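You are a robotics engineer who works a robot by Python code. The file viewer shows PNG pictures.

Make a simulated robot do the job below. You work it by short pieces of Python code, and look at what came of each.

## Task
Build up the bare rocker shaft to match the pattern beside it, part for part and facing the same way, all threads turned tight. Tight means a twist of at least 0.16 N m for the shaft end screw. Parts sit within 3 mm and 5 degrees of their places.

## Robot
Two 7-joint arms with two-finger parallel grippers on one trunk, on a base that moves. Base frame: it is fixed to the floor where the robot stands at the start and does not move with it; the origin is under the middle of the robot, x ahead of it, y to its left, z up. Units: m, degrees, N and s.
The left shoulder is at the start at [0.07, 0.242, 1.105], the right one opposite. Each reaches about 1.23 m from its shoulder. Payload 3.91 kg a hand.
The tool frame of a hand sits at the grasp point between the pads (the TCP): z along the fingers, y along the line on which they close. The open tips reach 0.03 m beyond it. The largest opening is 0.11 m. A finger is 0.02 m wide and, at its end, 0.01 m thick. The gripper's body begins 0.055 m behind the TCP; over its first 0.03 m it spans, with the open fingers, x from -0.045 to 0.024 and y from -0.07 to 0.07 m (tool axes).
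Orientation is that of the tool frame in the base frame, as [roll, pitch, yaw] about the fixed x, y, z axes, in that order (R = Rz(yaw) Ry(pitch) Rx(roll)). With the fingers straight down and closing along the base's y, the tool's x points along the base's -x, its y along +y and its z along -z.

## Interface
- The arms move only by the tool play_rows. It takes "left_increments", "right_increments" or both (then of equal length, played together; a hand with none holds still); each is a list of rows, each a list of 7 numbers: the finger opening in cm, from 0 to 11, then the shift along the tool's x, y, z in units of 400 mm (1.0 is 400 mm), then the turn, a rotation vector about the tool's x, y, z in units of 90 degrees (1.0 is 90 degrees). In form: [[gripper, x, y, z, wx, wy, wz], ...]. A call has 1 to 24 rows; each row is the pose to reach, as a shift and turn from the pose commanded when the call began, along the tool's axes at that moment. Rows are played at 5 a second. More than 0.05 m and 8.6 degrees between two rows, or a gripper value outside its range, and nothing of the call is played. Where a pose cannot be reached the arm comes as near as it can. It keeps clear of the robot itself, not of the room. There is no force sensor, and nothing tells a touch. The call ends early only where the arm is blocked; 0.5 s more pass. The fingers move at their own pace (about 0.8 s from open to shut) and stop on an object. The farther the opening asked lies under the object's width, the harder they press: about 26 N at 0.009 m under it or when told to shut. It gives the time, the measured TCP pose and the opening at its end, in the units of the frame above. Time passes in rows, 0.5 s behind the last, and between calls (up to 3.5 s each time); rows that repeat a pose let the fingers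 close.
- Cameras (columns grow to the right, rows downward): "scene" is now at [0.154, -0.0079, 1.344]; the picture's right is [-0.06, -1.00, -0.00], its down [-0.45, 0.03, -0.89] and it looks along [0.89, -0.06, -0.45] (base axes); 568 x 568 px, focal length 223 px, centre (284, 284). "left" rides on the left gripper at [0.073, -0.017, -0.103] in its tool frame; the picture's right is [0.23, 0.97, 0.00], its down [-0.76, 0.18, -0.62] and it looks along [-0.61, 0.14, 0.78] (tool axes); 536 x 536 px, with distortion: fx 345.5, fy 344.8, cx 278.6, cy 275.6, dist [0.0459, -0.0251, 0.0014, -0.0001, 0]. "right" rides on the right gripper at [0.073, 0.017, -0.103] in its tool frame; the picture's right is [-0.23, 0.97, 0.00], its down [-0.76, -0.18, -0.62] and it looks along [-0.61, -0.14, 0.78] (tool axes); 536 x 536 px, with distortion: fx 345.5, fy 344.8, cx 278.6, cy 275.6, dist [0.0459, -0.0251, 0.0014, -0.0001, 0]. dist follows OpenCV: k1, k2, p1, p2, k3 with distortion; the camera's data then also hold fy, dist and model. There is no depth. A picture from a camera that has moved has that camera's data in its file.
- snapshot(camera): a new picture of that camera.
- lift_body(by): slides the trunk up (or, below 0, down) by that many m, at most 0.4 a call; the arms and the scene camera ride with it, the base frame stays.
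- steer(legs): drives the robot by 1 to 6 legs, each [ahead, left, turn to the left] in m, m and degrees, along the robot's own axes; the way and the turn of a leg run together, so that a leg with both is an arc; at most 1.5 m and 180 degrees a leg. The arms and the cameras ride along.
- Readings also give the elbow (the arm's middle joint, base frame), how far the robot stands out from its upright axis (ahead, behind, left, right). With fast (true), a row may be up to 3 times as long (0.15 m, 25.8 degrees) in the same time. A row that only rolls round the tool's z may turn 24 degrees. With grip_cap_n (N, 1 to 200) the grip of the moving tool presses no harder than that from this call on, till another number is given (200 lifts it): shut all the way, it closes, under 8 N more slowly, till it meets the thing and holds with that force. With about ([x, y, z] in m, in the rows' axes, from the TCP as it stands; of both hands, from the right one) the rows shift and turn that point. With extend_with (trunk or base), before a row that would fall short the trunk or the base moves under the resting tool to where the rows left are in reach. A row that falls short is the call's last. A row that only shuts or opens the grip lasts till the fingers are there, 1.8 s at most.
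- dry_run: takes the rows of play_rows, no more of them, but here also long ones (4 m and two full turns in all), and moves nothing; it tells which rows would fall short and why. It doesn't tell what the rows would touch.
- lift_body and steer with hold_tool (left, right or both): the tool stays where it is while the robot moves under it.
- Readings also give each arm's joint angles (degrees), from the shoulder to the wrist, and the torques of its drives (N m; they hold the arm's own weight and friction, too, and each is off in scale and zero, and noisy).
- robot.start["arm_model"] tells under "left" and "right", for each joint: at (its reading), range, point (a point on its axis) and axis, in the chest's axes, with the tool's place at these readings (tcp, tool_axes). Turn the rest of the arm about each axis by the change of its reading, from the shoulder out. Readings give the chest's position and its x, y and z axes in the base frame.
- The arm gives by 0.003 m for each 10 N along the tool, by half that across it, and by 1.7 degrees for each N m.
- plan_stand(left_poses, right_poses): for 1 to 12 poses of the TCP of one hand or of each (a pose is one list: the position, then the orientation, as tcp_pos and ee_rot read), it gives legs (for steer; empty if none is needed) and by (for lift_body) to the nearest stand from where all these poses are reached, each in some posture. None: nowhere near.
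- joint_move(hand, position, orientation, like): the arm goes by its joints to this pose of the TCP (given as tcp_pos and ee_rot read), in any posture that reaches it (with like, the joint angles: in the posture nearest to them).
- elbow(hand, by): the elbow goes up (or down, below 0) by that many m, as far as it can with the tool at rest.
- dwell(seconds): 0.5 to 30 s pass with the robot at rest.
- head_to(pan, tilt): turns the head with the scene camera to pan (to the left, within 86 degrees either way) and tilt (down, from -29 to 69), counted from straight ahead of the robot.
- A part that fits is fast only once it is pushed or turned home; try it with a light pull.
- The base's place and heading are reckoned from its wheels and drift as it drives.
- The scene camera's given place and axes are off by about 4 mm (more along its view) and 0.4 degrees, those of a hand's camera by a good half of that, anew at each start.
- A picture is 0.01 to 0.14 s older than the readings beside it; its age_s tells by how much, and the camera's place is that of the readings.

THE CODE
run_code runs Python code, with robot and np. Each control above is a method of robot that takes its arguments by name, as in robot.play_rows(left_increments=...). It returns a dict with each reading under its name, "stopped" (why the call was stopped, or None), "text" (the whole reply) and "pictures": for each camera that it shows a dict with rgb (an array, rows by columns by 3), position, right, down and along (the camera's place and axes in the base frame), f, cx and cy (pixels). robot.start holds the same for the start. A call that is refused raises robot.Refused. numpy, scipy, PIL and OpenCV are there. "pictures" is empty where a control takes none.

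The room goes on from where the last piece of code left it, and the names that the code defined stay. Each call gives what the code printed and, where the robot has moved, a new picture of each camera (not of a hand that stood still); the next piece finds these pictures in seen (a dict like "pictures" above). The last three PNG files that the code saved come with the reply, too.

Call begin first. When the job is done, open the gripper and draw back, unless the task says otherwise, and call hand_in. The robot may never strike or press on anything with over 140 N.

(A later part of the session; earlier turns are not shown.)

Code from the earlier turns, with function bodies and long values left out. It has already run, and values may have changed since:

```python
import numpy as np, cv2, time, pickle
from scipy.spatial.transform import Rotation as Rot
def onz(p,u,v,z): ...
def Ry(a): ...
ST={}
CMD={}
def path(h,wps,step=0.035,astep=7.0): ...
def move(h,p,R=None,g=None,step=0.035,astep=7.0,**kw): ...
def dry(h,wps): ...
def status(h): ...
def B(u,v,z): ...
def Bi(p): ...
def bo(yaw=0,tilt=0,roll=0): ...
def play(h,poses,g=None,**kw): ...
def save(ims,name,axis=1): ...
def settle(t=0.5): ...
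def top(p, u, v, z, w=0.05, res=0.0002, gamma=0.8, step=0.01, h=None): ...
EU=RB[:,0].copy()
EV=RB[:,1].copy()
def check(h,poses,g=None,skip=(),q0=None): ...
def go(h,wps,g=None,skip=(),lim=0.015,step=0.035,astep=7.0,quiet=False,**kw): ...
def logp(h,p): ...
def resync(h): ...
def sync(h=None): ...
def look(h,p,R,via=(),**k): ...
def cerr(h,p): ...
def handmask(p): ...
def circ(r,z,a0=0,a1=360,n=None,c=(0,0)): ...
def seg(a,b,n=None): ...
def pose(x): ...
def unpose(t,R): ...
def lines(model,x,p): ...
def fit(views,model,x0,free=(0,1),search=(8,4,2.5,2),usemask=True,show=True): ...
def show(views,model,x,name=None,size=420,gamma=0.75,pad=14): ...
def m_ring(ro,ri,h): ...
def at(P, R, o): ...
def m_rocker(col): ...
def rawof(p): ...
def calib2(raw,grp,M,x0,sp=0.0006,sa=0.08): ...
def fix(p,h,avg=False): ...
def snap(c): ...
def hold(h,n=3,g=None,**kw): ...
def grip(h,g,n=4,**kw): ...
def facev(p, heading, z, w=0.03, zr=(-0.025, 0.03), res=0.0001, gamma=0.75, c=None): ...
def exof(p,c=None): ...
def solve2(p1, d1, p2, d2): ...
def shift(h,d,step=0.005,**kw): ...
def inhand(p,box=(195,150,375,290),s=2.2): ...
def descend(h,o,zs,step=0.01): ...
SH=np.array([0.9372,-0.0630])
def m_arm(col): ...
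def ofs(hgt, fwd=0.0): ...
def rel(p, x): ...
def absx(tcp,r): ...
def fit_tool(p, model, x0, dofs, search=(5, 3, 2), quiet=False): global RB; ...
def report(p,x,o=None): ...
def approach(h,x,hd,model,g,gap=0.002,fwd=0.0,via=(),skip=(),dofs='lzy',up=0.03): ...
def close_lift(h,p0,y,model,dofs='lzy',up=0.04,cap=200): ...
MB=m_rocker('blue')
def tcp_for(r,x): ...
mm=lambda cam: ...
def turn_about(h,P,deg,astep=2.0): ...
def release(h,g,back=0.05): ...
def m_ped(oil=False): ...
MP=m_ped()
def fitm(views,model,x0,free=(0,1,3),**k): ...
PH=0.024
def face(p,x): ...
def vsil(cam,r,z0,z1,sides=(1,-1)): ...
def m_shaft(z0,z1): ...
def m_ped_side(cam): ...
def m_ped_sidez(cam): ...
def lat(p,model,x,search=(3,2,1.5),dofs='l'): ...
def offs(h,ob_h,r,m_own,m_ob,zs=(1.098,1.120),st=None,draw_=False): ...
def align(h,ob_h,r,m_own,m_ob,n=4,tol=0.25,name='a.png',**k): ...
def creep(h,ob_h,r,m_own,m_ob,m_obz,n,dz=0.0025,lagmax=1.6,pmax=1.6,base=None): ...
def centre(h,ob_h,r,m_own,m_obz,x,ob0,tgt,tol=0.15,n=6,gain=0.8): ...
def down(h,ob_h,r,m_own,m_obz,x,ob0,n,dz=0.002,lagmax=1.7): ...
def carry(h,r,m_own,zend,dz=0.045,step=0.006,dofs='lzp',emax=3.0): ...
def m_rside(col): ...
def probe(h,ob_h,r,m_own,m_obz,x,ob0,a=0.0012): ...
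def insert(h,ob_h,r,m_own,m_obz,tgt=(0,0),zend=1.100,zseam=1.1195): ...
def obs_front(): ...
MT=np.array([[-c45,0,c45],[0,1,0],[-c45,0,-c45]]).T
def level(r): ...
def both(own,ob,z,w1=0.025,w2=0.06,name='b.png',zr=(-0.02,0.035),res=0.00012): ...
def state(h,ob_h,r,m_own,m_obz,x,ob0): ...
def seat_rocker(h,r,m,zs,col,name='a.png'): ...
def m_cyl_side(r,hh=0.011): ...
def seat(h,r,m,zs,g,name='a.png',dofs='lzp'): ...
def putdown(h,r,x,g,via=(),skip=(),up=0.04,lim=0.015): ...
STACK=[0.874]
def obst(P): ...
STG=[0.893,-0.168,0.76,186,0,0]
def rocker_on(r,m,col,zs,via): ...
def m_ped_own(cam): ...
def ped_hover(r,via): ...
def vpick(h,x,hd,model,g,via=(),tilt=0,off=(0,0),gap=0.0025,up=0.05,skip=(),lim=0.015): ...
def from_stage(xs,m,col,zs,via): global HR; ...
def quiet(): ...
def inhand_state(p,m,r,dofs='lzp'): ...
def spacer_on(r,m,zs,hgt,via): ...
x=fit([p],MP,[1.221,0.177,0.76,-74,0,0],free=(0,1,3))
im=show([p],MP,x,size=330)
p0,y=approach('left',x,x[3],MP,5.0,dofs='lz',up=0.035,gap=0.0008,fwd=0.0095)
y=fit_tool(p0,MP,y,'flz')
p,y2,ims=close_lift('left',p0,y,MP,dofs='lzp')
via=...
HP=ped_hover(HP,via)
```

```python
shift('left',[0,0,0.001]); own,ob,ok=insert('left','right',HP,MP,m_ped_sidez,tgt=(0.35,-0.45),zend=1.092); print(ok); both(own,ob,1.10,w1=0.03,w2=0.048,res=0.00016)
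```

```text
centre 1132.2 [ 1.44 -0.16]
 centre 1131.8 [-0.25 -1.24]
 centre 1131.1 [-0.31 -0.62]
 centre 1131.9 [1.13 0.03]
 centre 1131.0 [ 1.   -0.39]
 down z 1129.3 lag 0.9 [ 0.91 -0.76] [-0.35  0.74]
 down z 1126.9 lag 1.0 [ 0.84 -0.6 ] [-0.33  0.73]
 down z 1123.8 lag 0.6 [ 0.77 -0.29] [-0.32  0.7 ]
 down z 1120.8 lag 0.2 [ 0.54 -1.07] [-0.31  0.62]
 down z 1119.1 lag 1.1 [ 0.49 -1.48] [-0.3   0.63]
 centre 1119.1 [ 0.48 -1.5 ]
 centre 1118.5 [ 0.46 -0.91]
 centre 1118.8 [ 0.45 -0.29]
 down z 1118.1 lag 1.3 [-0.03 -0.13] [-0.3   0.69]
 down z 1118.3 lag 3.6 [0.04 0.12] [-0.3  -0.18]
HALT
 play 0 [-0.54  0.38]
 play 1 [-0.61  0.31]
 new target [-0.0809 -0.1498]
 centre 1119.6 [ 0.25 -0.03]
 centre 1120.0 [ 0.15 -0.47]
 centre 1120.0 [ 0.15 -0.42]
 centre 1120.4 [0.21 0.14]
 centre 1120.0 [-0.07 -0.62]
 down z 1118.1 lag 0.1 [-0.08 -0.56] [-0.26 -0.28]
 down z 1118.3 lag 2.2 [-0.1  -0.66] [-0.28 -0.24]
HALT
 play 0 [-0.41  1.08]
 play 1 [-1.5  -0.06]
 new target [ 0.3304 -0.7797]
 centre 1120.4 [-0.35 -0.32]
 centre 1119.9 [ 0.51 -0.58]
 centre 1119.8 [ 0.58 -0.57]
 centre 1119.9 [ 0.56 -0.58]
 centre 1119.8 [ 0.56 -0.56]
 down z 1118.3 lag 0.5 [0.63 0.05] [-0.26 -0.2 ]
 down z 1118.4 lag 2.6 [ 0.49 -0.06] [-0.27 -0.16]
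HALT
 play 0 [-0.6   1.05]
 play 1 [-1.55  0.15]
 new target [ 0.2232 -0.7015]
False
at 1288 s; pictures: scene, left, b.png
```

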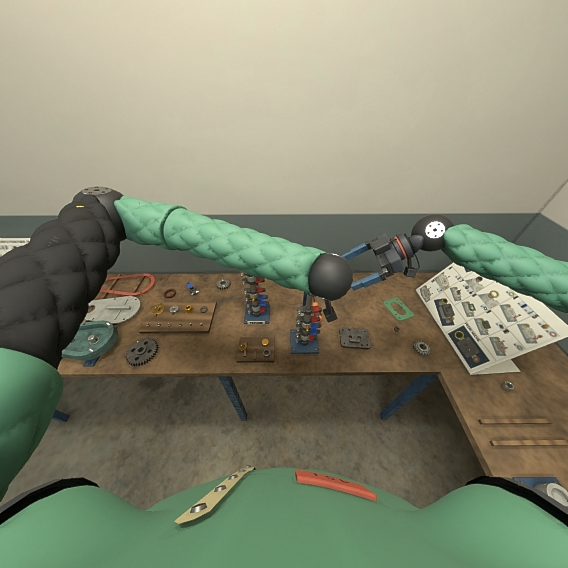

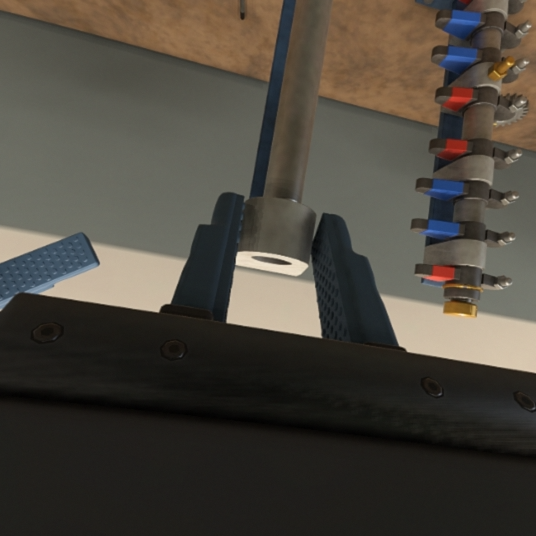

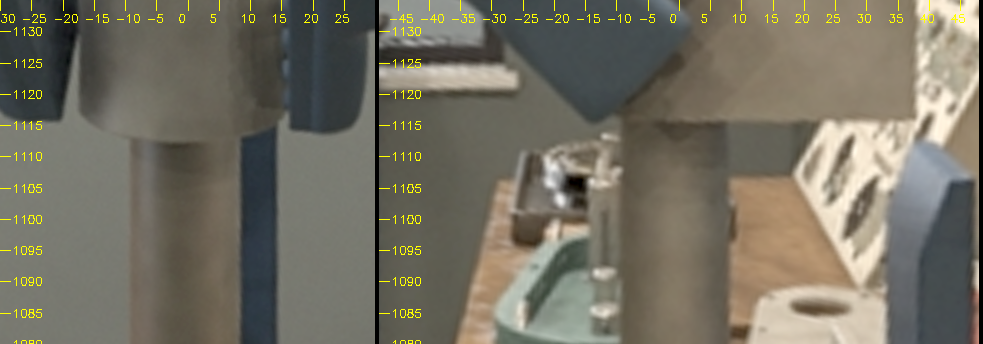

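```python
code='''
def wiggle(h,rad,n=12,a0=0):
    p,R=CMD[h]; ps=[(p+rad*min(1,(i+1)/2)*np.array([np.cos(a0+2*np.pi*i/n),np.sin(a0+2*np.pi*i/n),0]),R) for i in range(n+1)]+[(p,R)]
    play(h,ps)
def over_seam(h,ob_h,r,m_own,m_obz,tgt,zledge=1.1183,rads=(0.0006,0.001,0.0013),press=0.0011):
    settle(0.5); ob0=snap(ob_h); own=snap(h); x=absx(own['tcp'],r); s=lat(ob0,m_shaft(1.08,1.10),[SH[0],SH[1],0,0,0,0],search=(5,3,2)); x[:2]+=s[:2]-SH
    x=fit_tool(ob0,m_obz,x,'lz'); x=centre(h,ob_h,r,m_own,m_obz,x,ob0,np.array(tgt,float),tol=0.25,n=3)
    z0=x[2]; c0=CMD[h][0][2]
    def st(tag):
        settle(0.5); y,o,s,own,ob=state(h,ob_h,r,m_own,m_obz,x,ob0); lag=((y[2]-z0)-(CMD[h][0][2]-c0))*1000
        print(tag,'z %.1f lag %.1f'%(y[2]*1000,lag),np.round(o,2),np.round(s,2)); return y,lag,own,ob
    for k in range(8):
        shift(h,[0,0,-0.0011],step=0.002); x,lag,own,ob=st('down')
        if lag>press*1000:
            z1=x[2]
            for rad in rads:
                wiggle(h,rad,a0=k); x,lag,own,ob=st('  circle %.1f'%(rad*1000))
                if x[2]<z1-0.0006: break
            if lag>2.0: print('HALT'); return x,ob0,own,ob,False
        if x[2]<z0-0.006: return x,ob0,own,ob,True
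    return x,ob0,own,ob,False
'''
exec(code); open('lib.py','a').write(code)
x,ob0,own,ob,ok=over_seam('left','right',HP,MP,m_ped_sidez,(0.25,-0.75)); print(ok); both(own,ob,1.11,w1=0.03,w2=0.048,res=0.00016)
```

```text
centre 1120.8 [0.12 0.12]
 centre 1120.5 [-0.13 -0.66]
 centre 1119.9 [ 0.73 -0.85]
 centre 1120.2 [-0.29 -1.21]
down z 1118.6 lag -0.5 [-0.19 -0.57] [-0.26  0.2 ]
down z 1118.0 lag -0.0 [-0.37 -0.95] [-0.27  0.23]
down z 1118.0 lag 1.1 [-0.37 -1.16] [-0.27  0.25]
down z 1118.0 lag 2.2 [-0.46 -1.17] [-0.27  0.27]
  circle 0.6 z 1118.5 lag 2.7 [ 0.31 -1.05] [-0.16  4.26]
  circle 1.0 z 1118.4 lag 2.6 [ 0.32 -1.03] [-0.16  4.28]
  circle 1.3 z 1118.1 lag 2.3 [ 0.23 -1.2 ] [-0.18  3.16]
HALT
False
at 1307 s; pictures: scene, left, b.png
```

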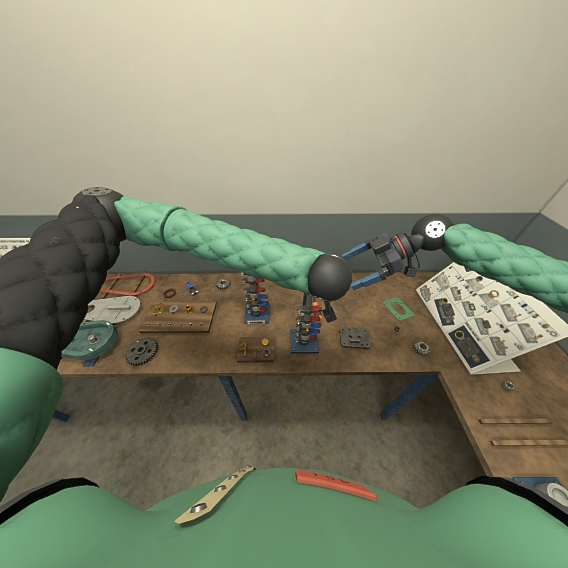

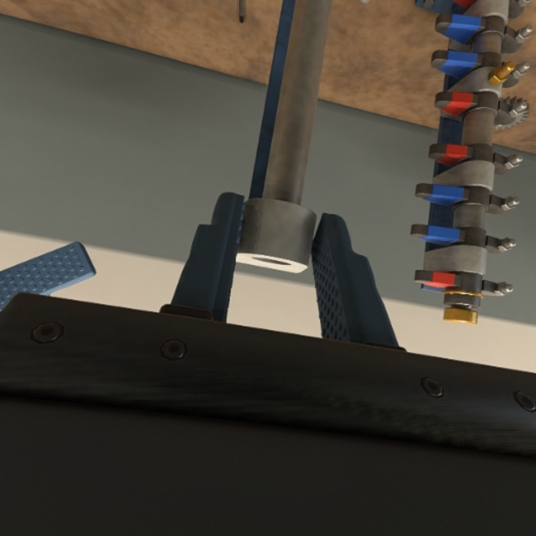

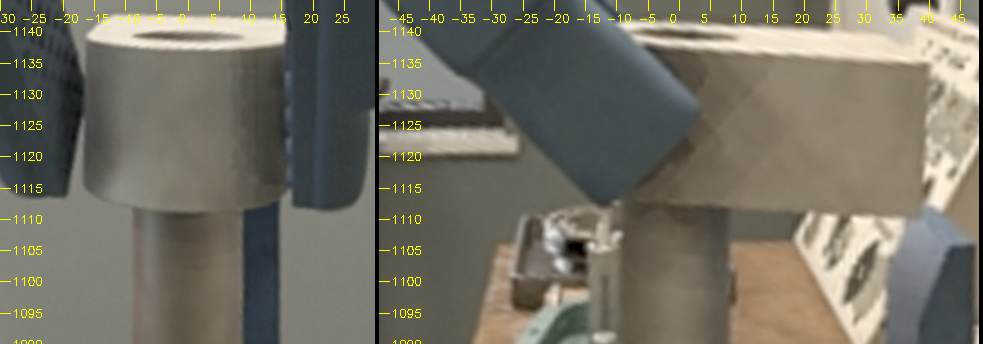

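```python
shift('left',[0,0,0.004],step=0.002); settle(0.7)
x,o,s,own,ob=state('left','right',HP,MP,m_ped_sidez,x+[0,0,0.0015,0,0,0],ob0); print(x,o,s)
xp_=fit_tool(ob,m_ped_sidez,x,'lzr'); print('observer',xp_)
both(own,ob,1.12,w1=0.03,w2=0.048,res=0.0001); print(cerr('left',own))
```

```text
[ 0.938  -0.0633  1.1188  0.2039  0.1414  0.219 ] (np.float64(0.0710231446751191), np.float64(-1.5751970601028809)) (np.float64(-0.19348098756852733), np.float64(3.1868090699936964))
observer [ 0.9373 -0.0633  1.1201  0.2039  0.1421  3.7236]
(array([ 1.6,  1.2, -0.8]), array([0.16, 0.16, 0.09]))
at 1309 s; pictures: scene, left, b.png
```

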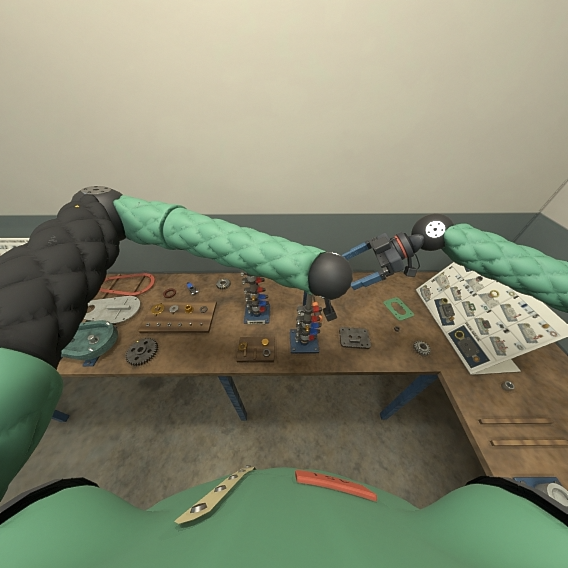

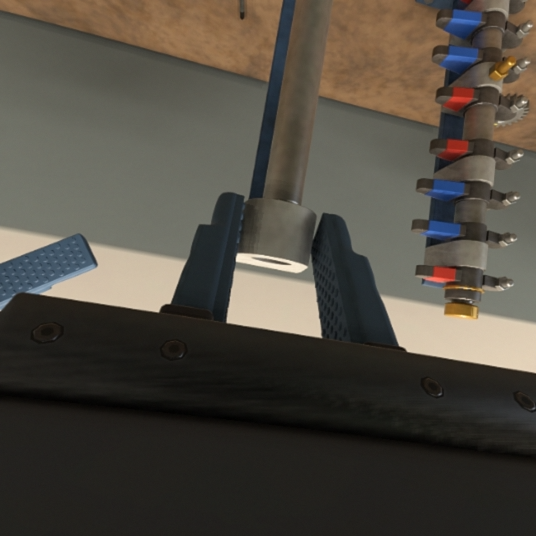

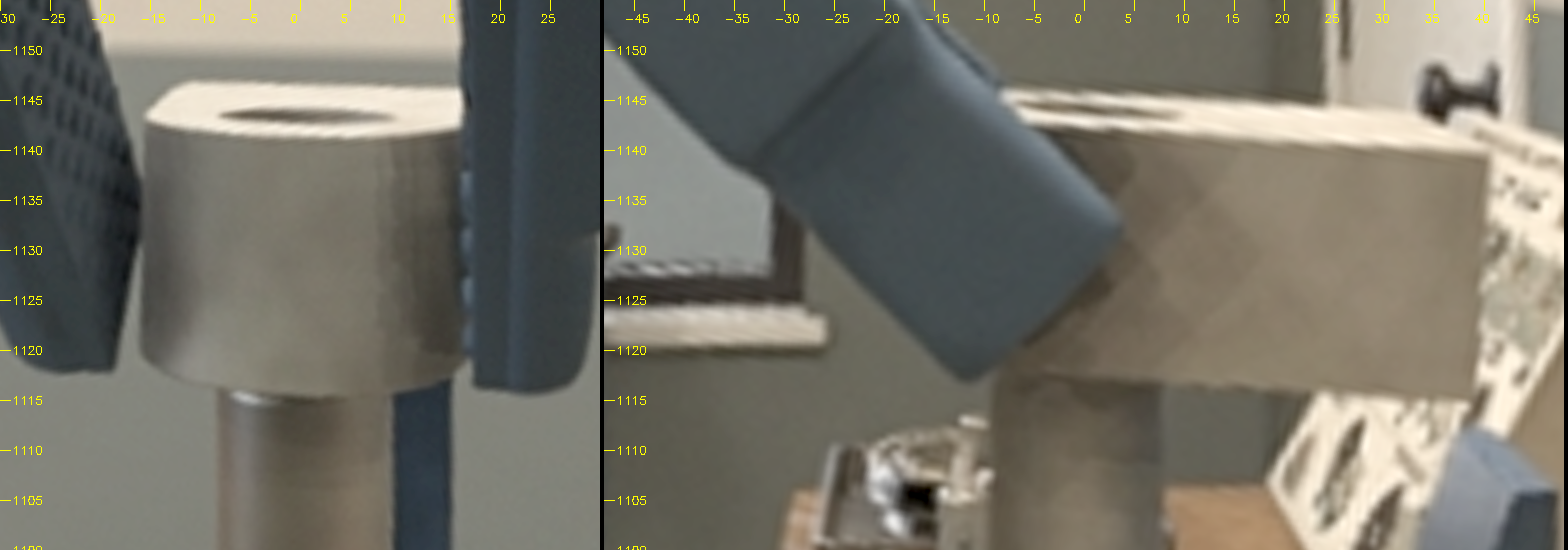

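```python
Pc=CMD['left'][0]+CMD['left'][1]@HP[0]+[0,0,0.003]; Q=Rot.from_rotvec(-np.radians(3.2)*EV).as_matrix()
# part pose in the tool after the slip
piv=HP[0]+HP[1]@np.array([0.0,0,0.015]); Qs=HP[1]@Ry(3.2)@HP[1].T
HP=(piv+Qs@(HP[0]-piv),Qs@HP[1])
move('left',Pc+Q@(CMD['left'][0]-Pc),Q@CMD['left'][1],astep=0.8); settle(0.7)
own=snap('left'); x=absx(own['tcp'],HP); print(x); x[:2]=[0.9375,-0.0633]
x,o,s,own,ob=state('left','right',HP,MP,m_ped_sidez,x,ob0); print(x,o,s)
print('observer',fit_tool(ob,m_ped_sidez,x,'lzr'))
x,tg=probe('left','right',HP,MP,m_ped_sidez,x,ob0,a=0.0014); print(tg)
both(own,ob,1.12,w1=0.03,w2=0.048,res=0.00014)
```

```text
[ 0.9377 -0.0625  1.1189  0.1522 -0.1124  0.0859]
[ 0.9373 -0.0633  1.1195  0.1522 -0.1124  0.0859] (np.float64(0.11301185354312628), np.float64(-0.8261126424041918)) (np.float64(-0.1031851558634295), np.float64(0.27594902750283135))
observer [ 0.9372 -0.0633  1.1196  0.1522 -0.1123  0.4401]
 play 0 [-0.64  1.16]
 play 1 [-1.21  0.44]
[ 0.2614 -0.3857]
at 1316 s; pictures: scene, left, b.png
```

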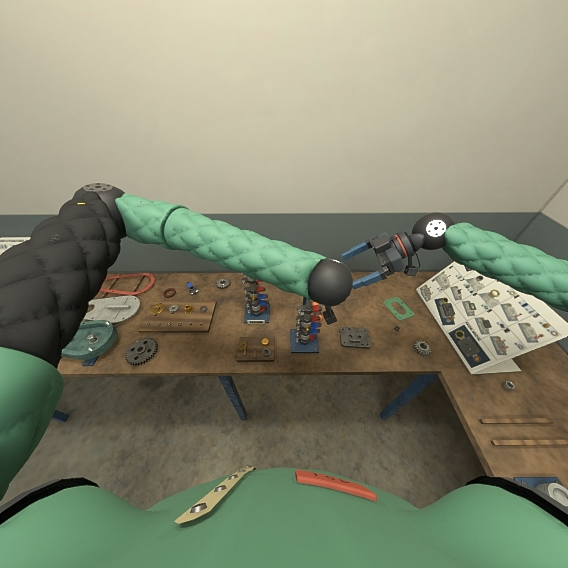

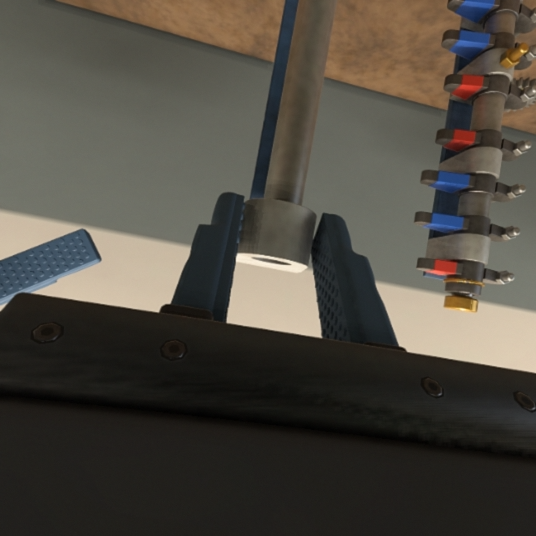

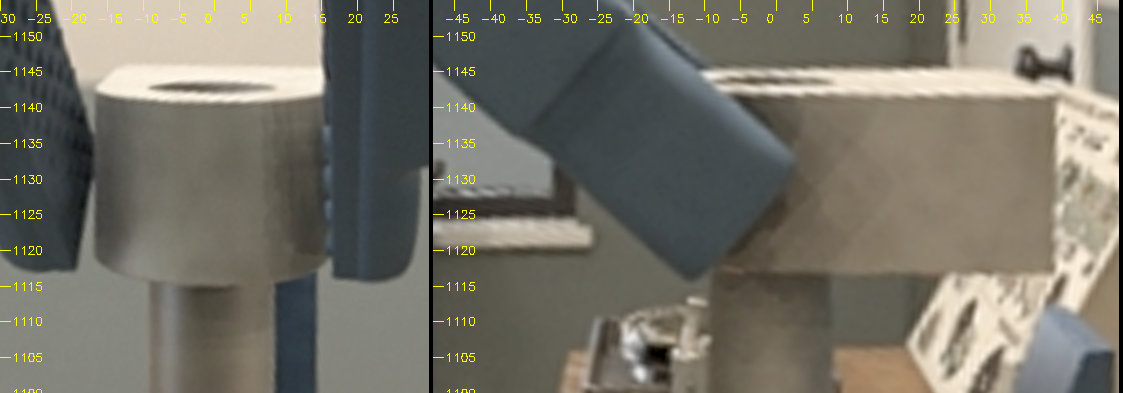

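```python
code='''
def weave(h,dz,amp=0.0006,n=47):
    p,R=CMD[h]; ps=[]
    for i in range(1,n+1):
        t=i/n; a=2*np.pi*i/7.0; rr=amp*abs(np.sin(np.pi*i/11.75))
        ps.append((p+[rr*np.cos(a),rr*np.sin(a),-dz*t],R))
    play(h,ps+[(p-[0,0,dz],R)])
def peck(h,ob_h,r,m_own,m_obz,x,ob0,tgt,zl=1.118,tries=3,amp=0.0006):
    for t in range(tries):
        x=centre(h,ob_h,r,m_own,m_obz,x,ob0,np.array(tgt,float),tol=0.22,n=4,gain=0.55)
        z0=x[2]; dz=z0-zl+0.0016; weave(h,dz,amp); settle(0.5)
        x,o,s,own,ob=state(h,ob_h,r,m_own,m_obz,x-[0,0,0.7*dz,0,0,0],ob0); print('weave z %.1f'%(x[2]*1000),np.round(o,2),np.round(s,2))
        if x[2]<zl-0.0007: return x,own,ob,True
        shift(h,[0,0,0.0032],step=0.002); x[2]+=0.0015
    return x,own,ob,False
'''
exec(code); open('lib.py','a').write(code)
x,own,ob,ok=peck('left','right',HP,MP,m_ped_sidez,x,ob0,(0.26,-0.39),tries=2); print(ok)
if ok: x,own,ob,ok=down('left','right',HP,MP,m_ped_sidez,x,ob0,4,dz=0.0015)
both(own,ob,1.11,w1=0.03,w2=0.048,res=0.00016)
```

```text
centre 1119.6 [-0.08 -0.01]
 centre 1119.3 [-0.38 -0.93]
 centre 1118.8 [ 0.52 -0.18]
 centre 1118.8 [ 0.55 -0.17]
 centre 1119.1 [ 0.44 -0.6 ]
weave z 1116.8 [ 0.36 -0.74] [-0.08  0.85]
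True
 down z 1115.1 lag -0.2 [ 0.2  -0.84] [-0.08  0.94]
 down z 1113.1 lag -0.7 [ 0.19 -0.78] [-0.07  1.14]
 down z 1111.3 lag -1.0 [ 0.2  -0.78] [-0.08  1.19]
 down z 1109.9 lag -0.9 [ 0.09 -0.69] [-0.07  1.2 ]
at 1336 s; pictures: scene, left, b.png
```

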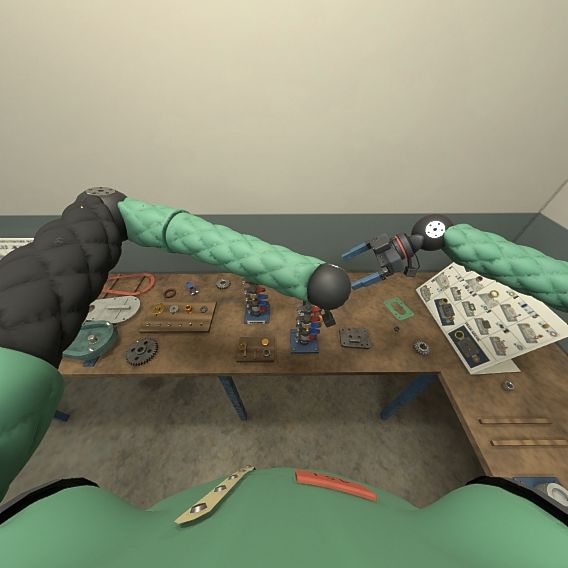

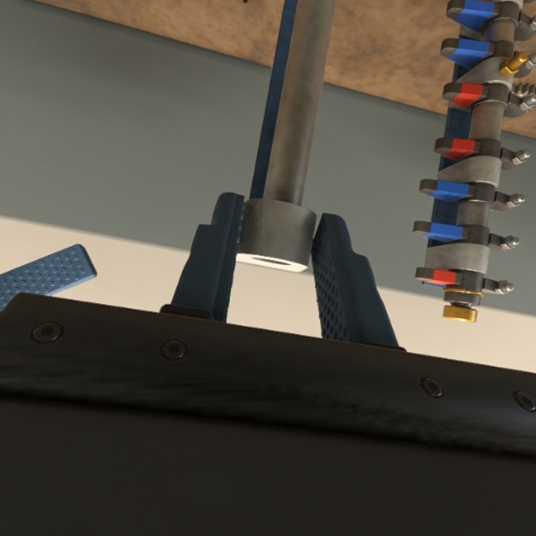

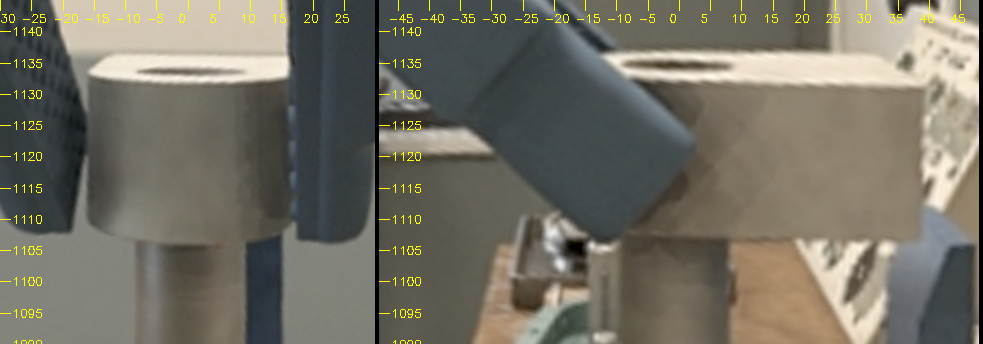

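```python
shift('left',-0.0005*EU)
x,own,ob,ok=down('left','right',HP,MP,m_ped_sidez,x,ob0,4,dz=0.0015); print(ok)
if ok: x,own,ob,ok=down('left','right',HP,MP,m_ped_sidez,x,ob0,4,dz=0.003,lagmax=2.2)
print(ok); both(own,ob,1.10,w1=0.03,w2=0.048,res=0.00016)
```

```text
down z 1109.7 lag 1.3 [ 0.28 -0.33] [-0.06  1.18]
 down z 1108.2 lag 1.3 [ 0.28 -0.3 ] [-0.08  0.98]
 down z 1107.0 lag 1.5 [ 0.23 -0.24] [-0.08  0.87]
 down z 1105.2 lag 1.3 [ 0.57 -0.31] [-0.13 -0.  ]
True
 down z 1102.4 lag 0.2 [ 0.53 -0.55] [-0.04 -0.07]
 down z 1099.8 lag 0.6 [ 0.31 -0.7 ] [ 0.2  -0.53]
 down z 1096.7 lag 0.5 [ 0.32 -0.74] [0.06 0.12]
 down z 1093.6 lag 0.4 [ 0.31 -0.73] [0.08 0.02]
True
at 1345 s; pictures: scene, left, b.png
```

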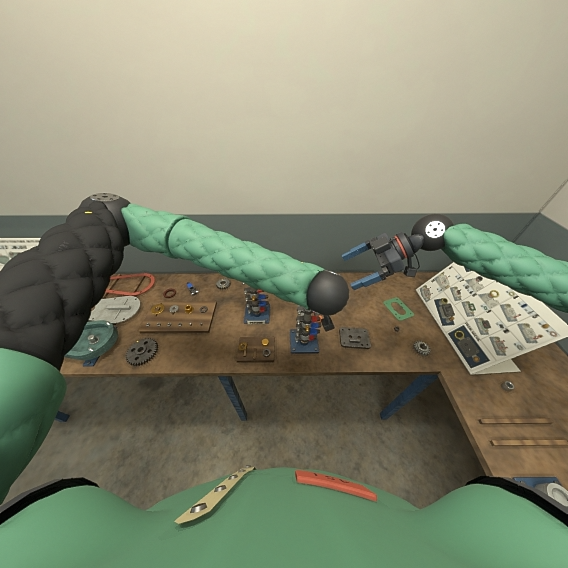

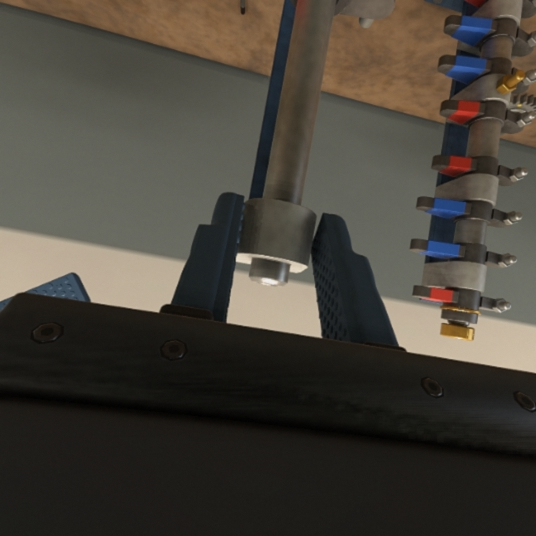

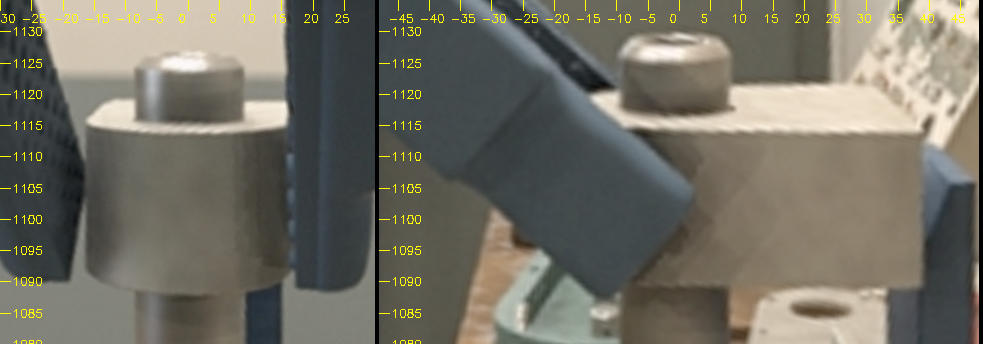

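```python
p2=seat('left',HP,MP,0.9877,4.6); STACK[0]=1.0117; status('left')
```

```text
z cmd 1023.4 err [ 0.8  1.7 -0.4] slip -0.04 pitch -0.07 0.0326
 z cmd 993.7 err [ 0.8  1.  -1.5] slip -0.06 pitch 0.02 0.0326
seated [ 0.9  2.6 -0.2]
left tcp [0.8666 0.1169 1.049 ] [-179.9, 48.1, -167.6] w 0.0459 err mm [-0.1  1.8 -0.7] deg [-0.07  0.09  0.19] 
  q [80.2, 17.2, -107.1, 131.6, 26.2, -104.4, 115.6] elbow [0.8155, 0.5723, 1.2645]
at 1353 s; pictures: scene, left, a.png
```

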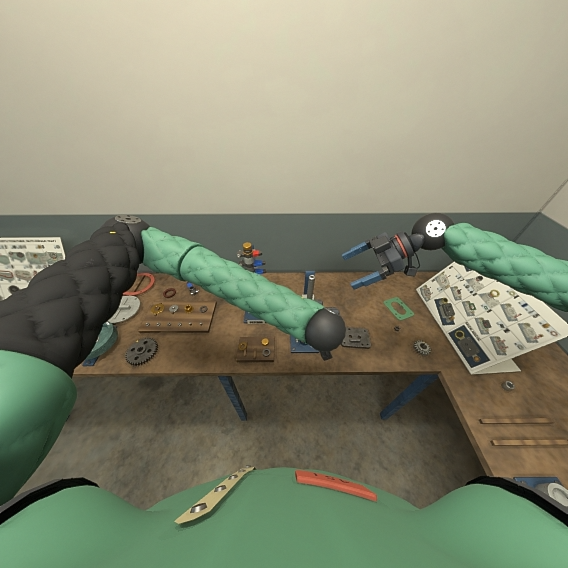

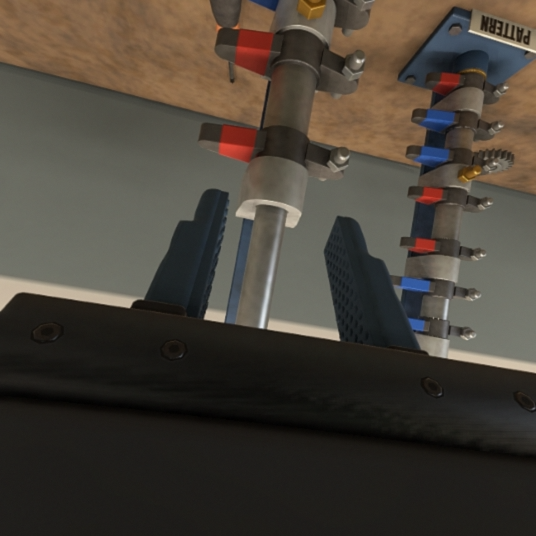

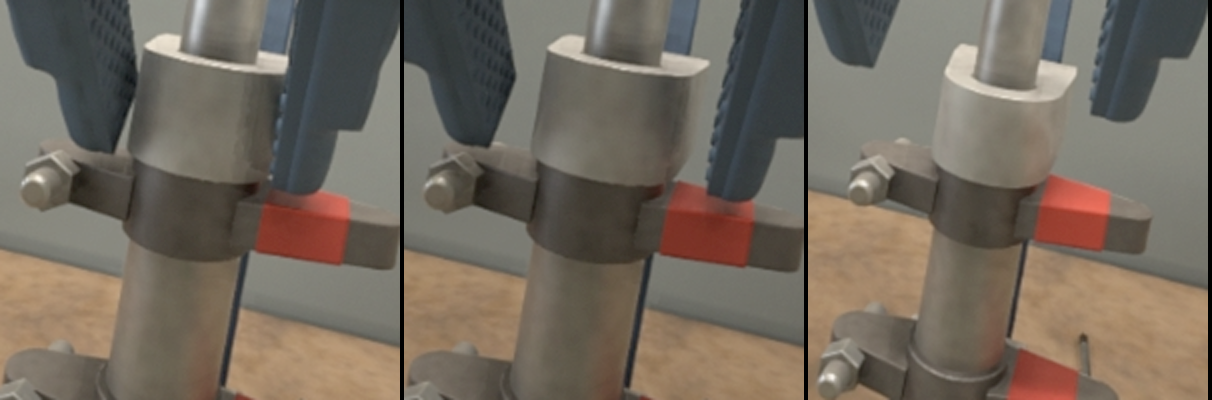

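```python
go('right',[(B(0.93,-0.27,1.17),bo(90,30))],g=8)
p=look('left',B(1.215,0.455,0.88),bo(-145,0),via=[(B(0.825,-0.05,1.0),bo(-5,45)),(B(0.84,0.22,0.95),bo(-15,35)),(B(1.05,0.42,0.98),bo(-70,10))],g=7); status('left')
save([top(p,1.23,0.465,0.775,w=0.07,res=0.00025)],'a.png')
```

```text
near left {'shaft': (0.037, 'hand', 0)}
left tcp [1.0977 0.6964 0.878 ] [179.9, 0.1, 46.9] w 0.0699 err mm [ 1.2  1.9 -1.2] deg [-0.11  0.01  0.13] 
  q [87.0, 44.8, -118.9, 73.7, 97.2, -59.2, -117.3] elbow [0.6597, 0.7775, 1.3244]
at 1363 s; pictures: scene, right, left, a.png
```

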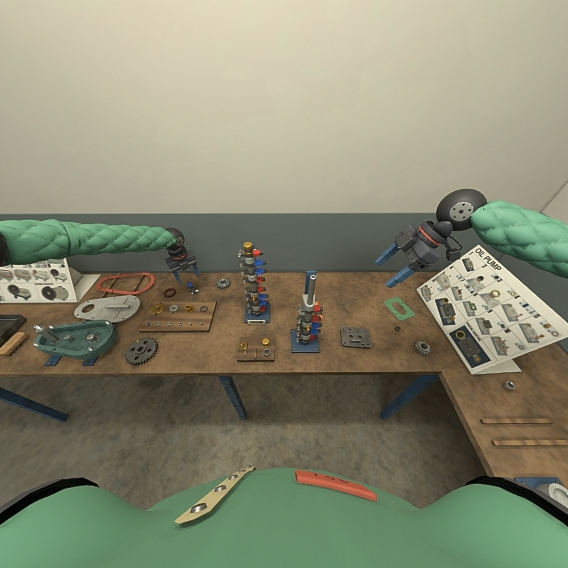

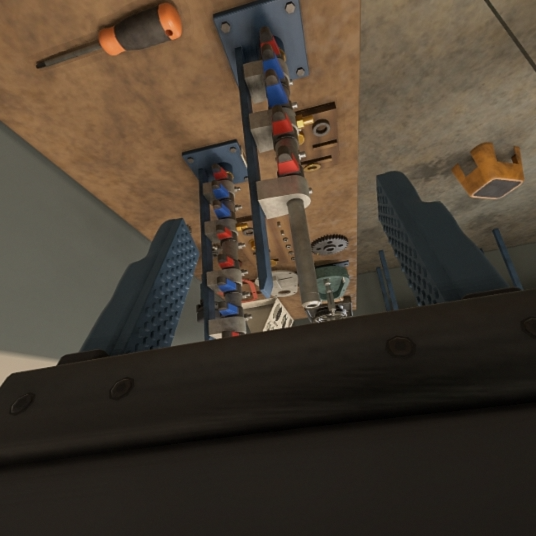

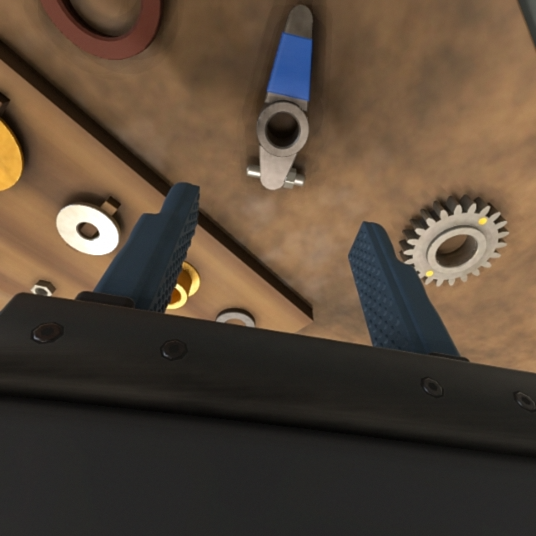

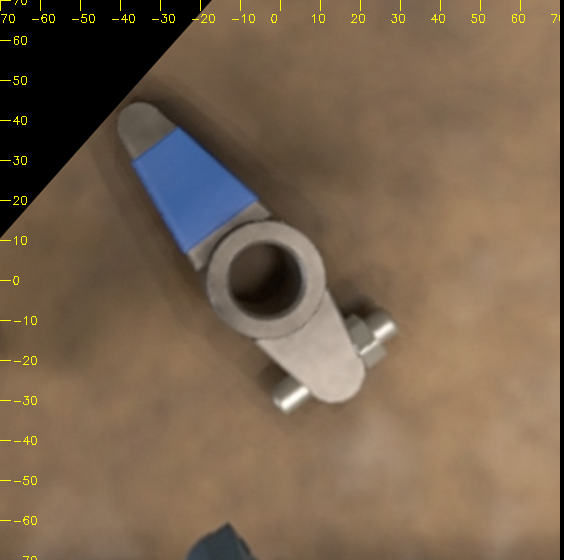

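```python
xb=fit([p],MB,[1.23,0.4685,0.76,39,0,0],free=(0,1,3))
HV,ims=vpick('left',xb,xb[3]+180,MB,4.6); save(show([p],MB,xb,size=330)+ims,'a.png'); status('left')
for st in([0.865,-0.20,0.76,180,0,0],[0.86,-0.19,0.76,190,0,0],[0.85,-0.18,0.76,200,0,0]):
    P_,R_=tcp_for(HV,st)
    via=[(B(1.20,0.46,0.95),bo(-135,0)),(B(1.03,0.40,0.97),bo(-70,0)),(B(0.82,0.22,0.92),bo(-15,0)),(B(0.79,-0.05,0.88),bo(0,0)),(B(0.80,-0.18,0.86),R_)]
    wps=via+[(P_+[0,0,0.04],R_),(P_,R_)]; print(st,check('left',path('left',wps),4.6)); print(dry('left',wps))
```

```text
fit [1230.3  469.3  760.    38.5    0.     0. ] res px 0.38 n 176
fit [1230.2  469.2  760.    38.5    0.     0. ] res px 0.50 n 176
fit [1230.3  469.2  760.    38.3    0.     0. ] res px 0.47 n 176
tool [-1.9 -1.1 33.3]
fit [1229.5  468.4  809.2   38.3   -0.     0.3] res px 0.37 n 160
held [-2.5 -0.8 33.3] 0.0297 0.0297
left tcp [1.1107 0.7121 0.8428] [179.9, 0.2, 50.2] w 0.0297 err mm [1.4 1.4 0.3] deg [-0.22  0.05 -0.15] 
  q [83.2, 42.5, -118.0, 67.1, 98.6, -57.6, -117.9] elbow [0.6735, 0.76, 1.3002]
[0.865, -0.2, 0.76, 180, 0, 0] ({'pattern': (0.102, 'fore', 38), 'shaft': (0.002, 'fore', 39), 'wall': (0.066, 'hand', 0), 'bench': (-0.003, 'hand', 39), 'card2': (0.361, 'fore', 0), 'card': (0.37, 'hand', 39), 'other': (0.078, 'hand', 36)}, 3.043289226489547e-06, array([  69.2068,    3.3327, -111.2733,   94.492 ,   66.2436,  -71.0363,   99.5655]))
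every row is in reach
[0.86, -0.19, 0.76, 190, 0, 0] ({'pattern': (0.105, 'fore', 36), 'shaft': (0.006, 'fore', 38), 'wall': (0.066, 'hand', 0), 'bench': (-0.003, 'hand', 38), 'card2': (0.361, 'fore', 0), 'card': (0.378, 'hand', 38), 'other': (0.083, 'hand', 35)}, 3.043289226489547e-06, array([  68.0856,    4.7246, -110.2244,   95.9165,   64.8316,  -72.2356,  109.5689]))
every row is in reach
[0.85, -0.18, 0.76, 200, 0, 0] ({'pattern': (0.111, 'fore', 36), 'shaft': (0.012, 'fore', 38), 'wall': (0.066, 'hand', 0), 'bench': (-0.003, 'hand', 38), 'card2': (0.361, 'fore', 0), 'card': (0.388, 'hand', 38), 'other': (0.088, 'hand', 35)}, 3.043289226489547e-06, array([  66.8088,    6.0957, -109.2606,   97.7816,   63.1792,  -73.5781,  120.0283]))
every row is in reach
at 1371 s; pictures: scene, left, a.png
```

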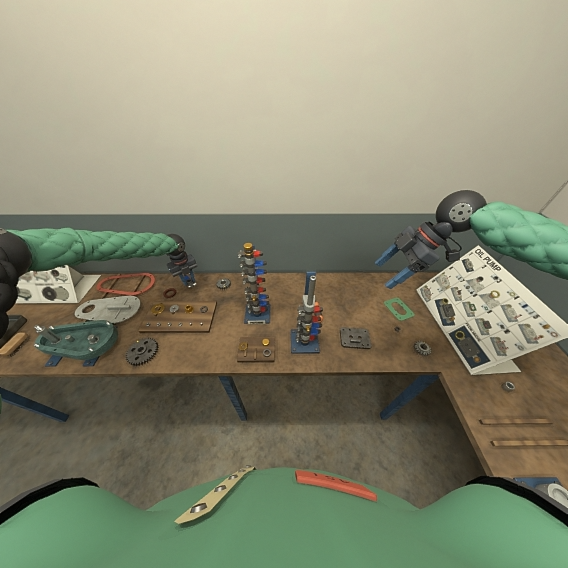

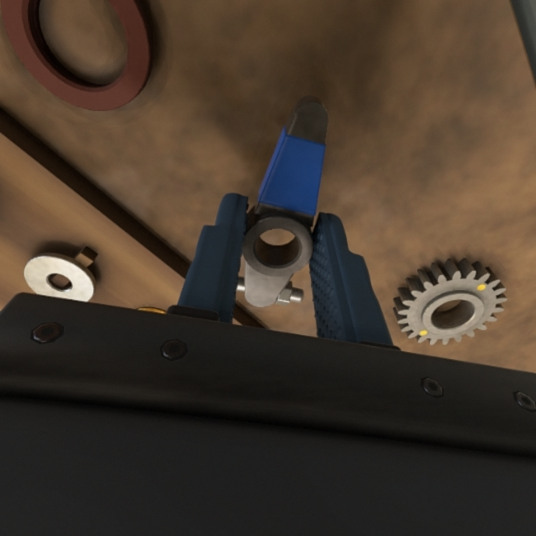

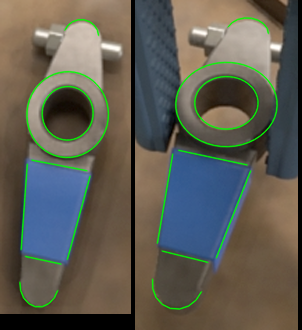

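```python
STL=[0.92,0.32,0.76,180,0,0]
p=putdown('left',HV,STL,4.6,via=[(B(1.20,0.46,0.93),bo(-135,0)),(B(1.03,0.38,0.93),bo(-70,0)),(B(0.92,0.32,0.88),bo(0,0))])
xs=fit([p],MB,STL,free=(0,1,3)); im=show([p],MB,xs,size=330)
p0,y=approach('left',xs,xs[3]+180,MB,4.4,via=[(B(0.905,0.32,0.86),bo(0,25))])
p,y,ims=close_lift('left',p0,y,MB); HL=level(rel(p,y)); save(im+ims+show([p],MB,y,size=330),'a.png'); print(STG)
```

```text
fit [920.9 320.6 760.  181.    0.    0. ] res px 0.27 n 176
in hand: fwd -0.2 left 0.3 base above corner -11.2 | yaw -179.9 pitch -0.0 roll 0.0
err (array([ 0.7, -0.3,  0.8]), array([ 0.03, -0.03,  0.12]))
in hand: fwd -0.7 left -0.3 base above corner -3.4 | yaw -179.8 pitch -0.0 roll 0.0
in hand: fwd -0.7 left -0.7 base above corner -3.3 | yaw 179.8 pitch -0.0 roll 0.0
width 0.0296 0.0296
[0.893, -0.168, 0.76, 186, 0, 0]
at 1392 s; pictures: scene, left, a.png
```

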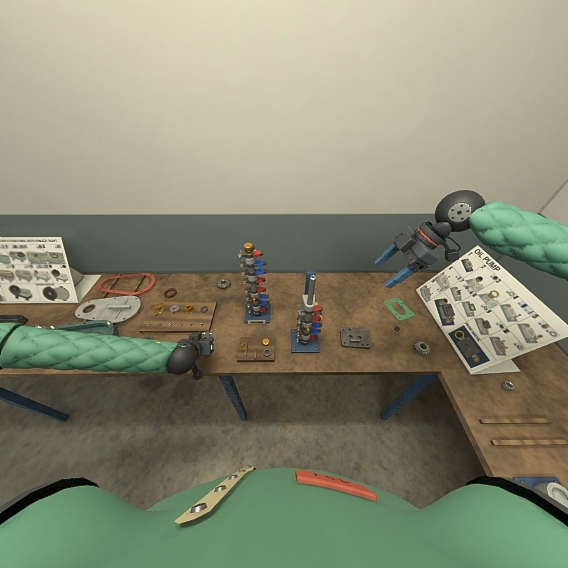

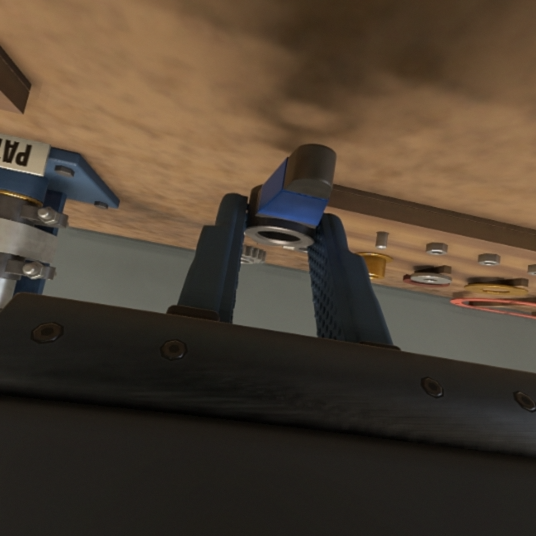

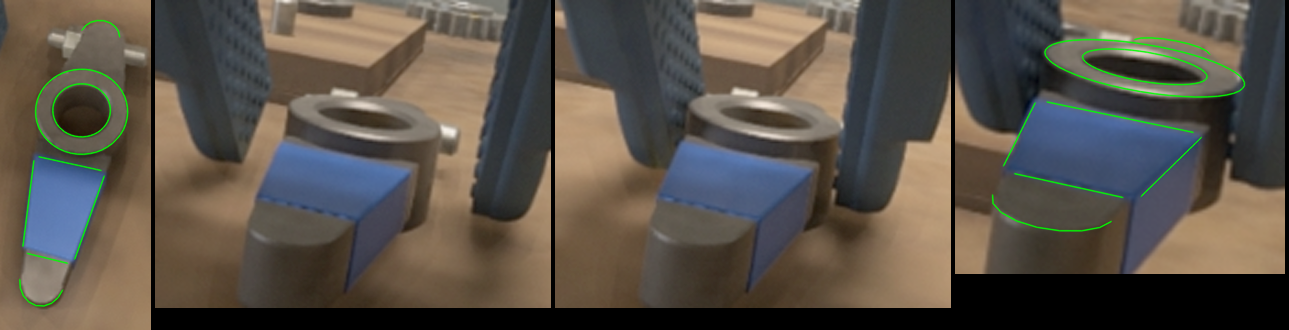

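```python
via=[(B(0.86,0.28,0.88),bo(0,45)),(B(0.81,0.1,0.88),bo(0,45)),(B(0.81,-0.15,0.86),bo(4,45))]
p=putdown('left',HL,STG,4.4,via=via); xs=fit_tool(p,MB,STG,'lfy'); print(xs); im=show([p],MB,xs,size=330)
go('left',[(B(0.81,-0.15,0.88),bo(0,45)),(B(0.81,-0.05,0.93),bo(-5,45))],g=8); status('left'); save(im,'a.png')
go('left',[(B(0.81,0.15,0.93),bo(-5,45))],g=8)
```

```text
near left {'shaft': (0.035, 'hand', 19)}
[   0.8955   -0.1683    0.76   -174.0111    0.        0.    ]
near left {'shaft': (0.034, 'hand', 0)}
left tcp [0.8025 0.1186 0.9286] [-179.8, 44.7, -172.9] w 0.0797 err mm [-0.6  1.9 -1.4] deg [-0.18  0.28  0.16] 
  q [61.9, 21.3, -108.0, 130.7, 8.8, -102.0, 106.3] elbow [0.7443, 0.5948, 1.1094]
at 1407 s; pictures: scene, left, a.png
```

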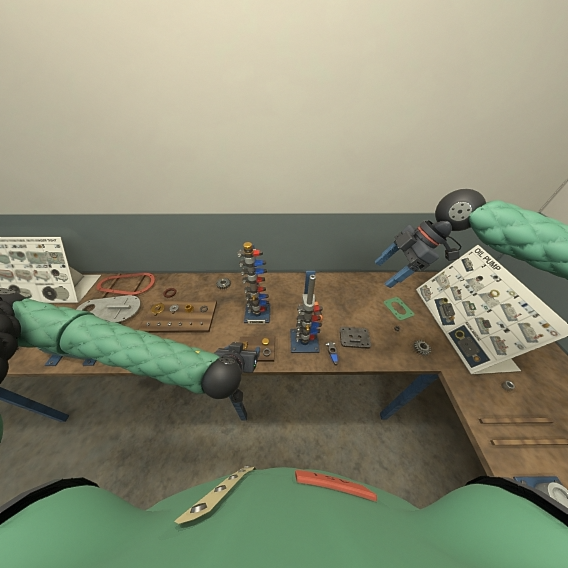

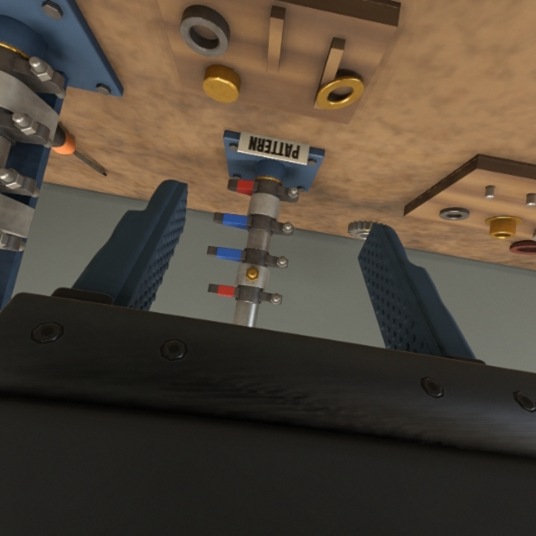

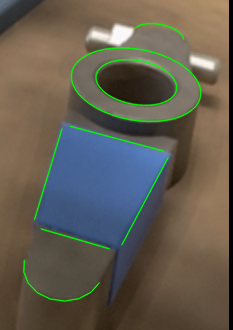

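```python
xs[3]%=360
p0,y=approach('right',xs,xs[3]-180,MB,4.4,via=[(B(0.88,-0.28,1.02),bo(45,40)),(B(0.86,-0.20,0.88),bo(8,45))])
p,y,ims=close_lift('right',p0,y,MB); HR=level(rel(p,y)); save(ims+show([p],MB,y,size=330),'c.png'); status('right')
d=MT.T@(HR[0]-np.array([0.0105,0,0.030])); assert abs(ST['right_grip_width']-0.0295)<0.001 and abs(d[1])<0.0012 and abs(d[0])<0.004
ok=rocker_on(HR,MB,'blue',1.0117,[(B(0.88,-0.23,0.90),bo(15,45)),(B(0.93,-0.25,1.08),bo(75,45))]); print(ok); status('right')
```

```text
near right {'shaft': (0.018, 'hand', 14)}
in hand: fwd -0.5 left 0.3 base above corner -10.1 | yaw 179.7 pitch 0.1 roll 0.0
err (array([-0.5, -0.3, -1.3]), array([-0.01,  0.07,  0.12]))
in hand: fwd 0.5 left 0.3 base above corner -2.4 | yaw 179.6 pitch 0.1 roll 0.0
in hand: fwd 0.5 left 0.2 base above corner -3.2 | yaw 179.6 pitch 0.1 roll 0.0
width 0.0294 0.0294
right tcp [0.8981 0.0156 0.8302] [179.9, 45.0, -162.2] w 0.0294 err mm [ 0.4  1.2 -0.4] deg [0.07 0.02 0.08] 
  q [19.4, 53.2, -65.0, 127.7, -4.3, -66.2, 72.3] elbow [0.6458, -0.5083, 1.0401]
hover [-0.4   0.51]
 centre 1132.6 [-0.97  0.44]
 centre 1132.4 [0.73 0.11]
 centre 1132.5 [0.4  0.03]
 centre 1132.5 [ 0.41 -0.02]
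 centre 1132.6 [-0.18  0.77]
 down z 1130.2 lag 0.0 [-0.73  0.58] [ 0.04 -0.42]
 down z 1127.8 lag -0.0 [-0.39  0.26] [ 0.05 -0.49]
 down z 1125.6 lag 0.2 [-0.78  0.2 ] [ 0.05 -0.44]
 down z 1123.1 lag 0.1 [-1.01  0.48] [ 0.04 -0.44]
 down z 1120.1 lag -0.5 [-0.92  0.09] [ 0.03 -0.4 ]
 centre 1120.2 [-0.9  0.1]
 centre 1120.1 [-0.15  0.92]
 centre 1120.0 [ 0.41 -0.21]
 centre 1120.1 [0.23 0.61]
 centre 1120.2 [-0.09  0.53]
 down z 1118.4 lag 0.2 [-0.39  0.47] [ 0.01 -0.37]
 down z 1116.4 lag 0.2 [-0.36  0.39] [ 0.   -0.36]
 down z 1114.5 lag 0.2 [-0.3   0.45] [-0.04 -0.34]
 down z 1112.2 lag -0.1 [-0.33  0.45] [-0.01 -0.33]
 down z 1108.4 lag 0.1 [-0.31  0.4 ] [ 0.03 -0.41]
 down z 1104.7 lag 0.2 [0.18 0.32] [ 0.32 -0.88]
 down z 1101.2 lag 0.6 [0.02 0.19] [ 0.23 -0.72]
True
 z cmd 1030.0 err [-0.7  0.1 -0.4] slip -0.06 pitch 0.09 0.0294
 z cmd 1017.7 err [-0.1  0.1 -0.3] slip -0.07 pitch 0.10 0.0294
before [ 936.9  -61.9 1017.4  -88. ]
seated [ 936.9  -62.8 1011.5  -88. ] [-0.1 -0.7 -0.4]
released [ 936.4  -63.  1011.6  -88. ]
True
right tcp [0.9426 0.0836 1.078 ] [-179.9, 45.0, -75.9] w 0.0377 err mm [ 0.1  0.8 -1. ] deg [ 0.02 -0.07  0.06] 
  q [59.3, 59.3, -71.7, 123.8, 98.7, -53.5, -39.2] elbow [0.7909, -0.5119, 1.2185]
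at 1463 s; pictures: scene, right, left, c.png, b.png, a.png
```

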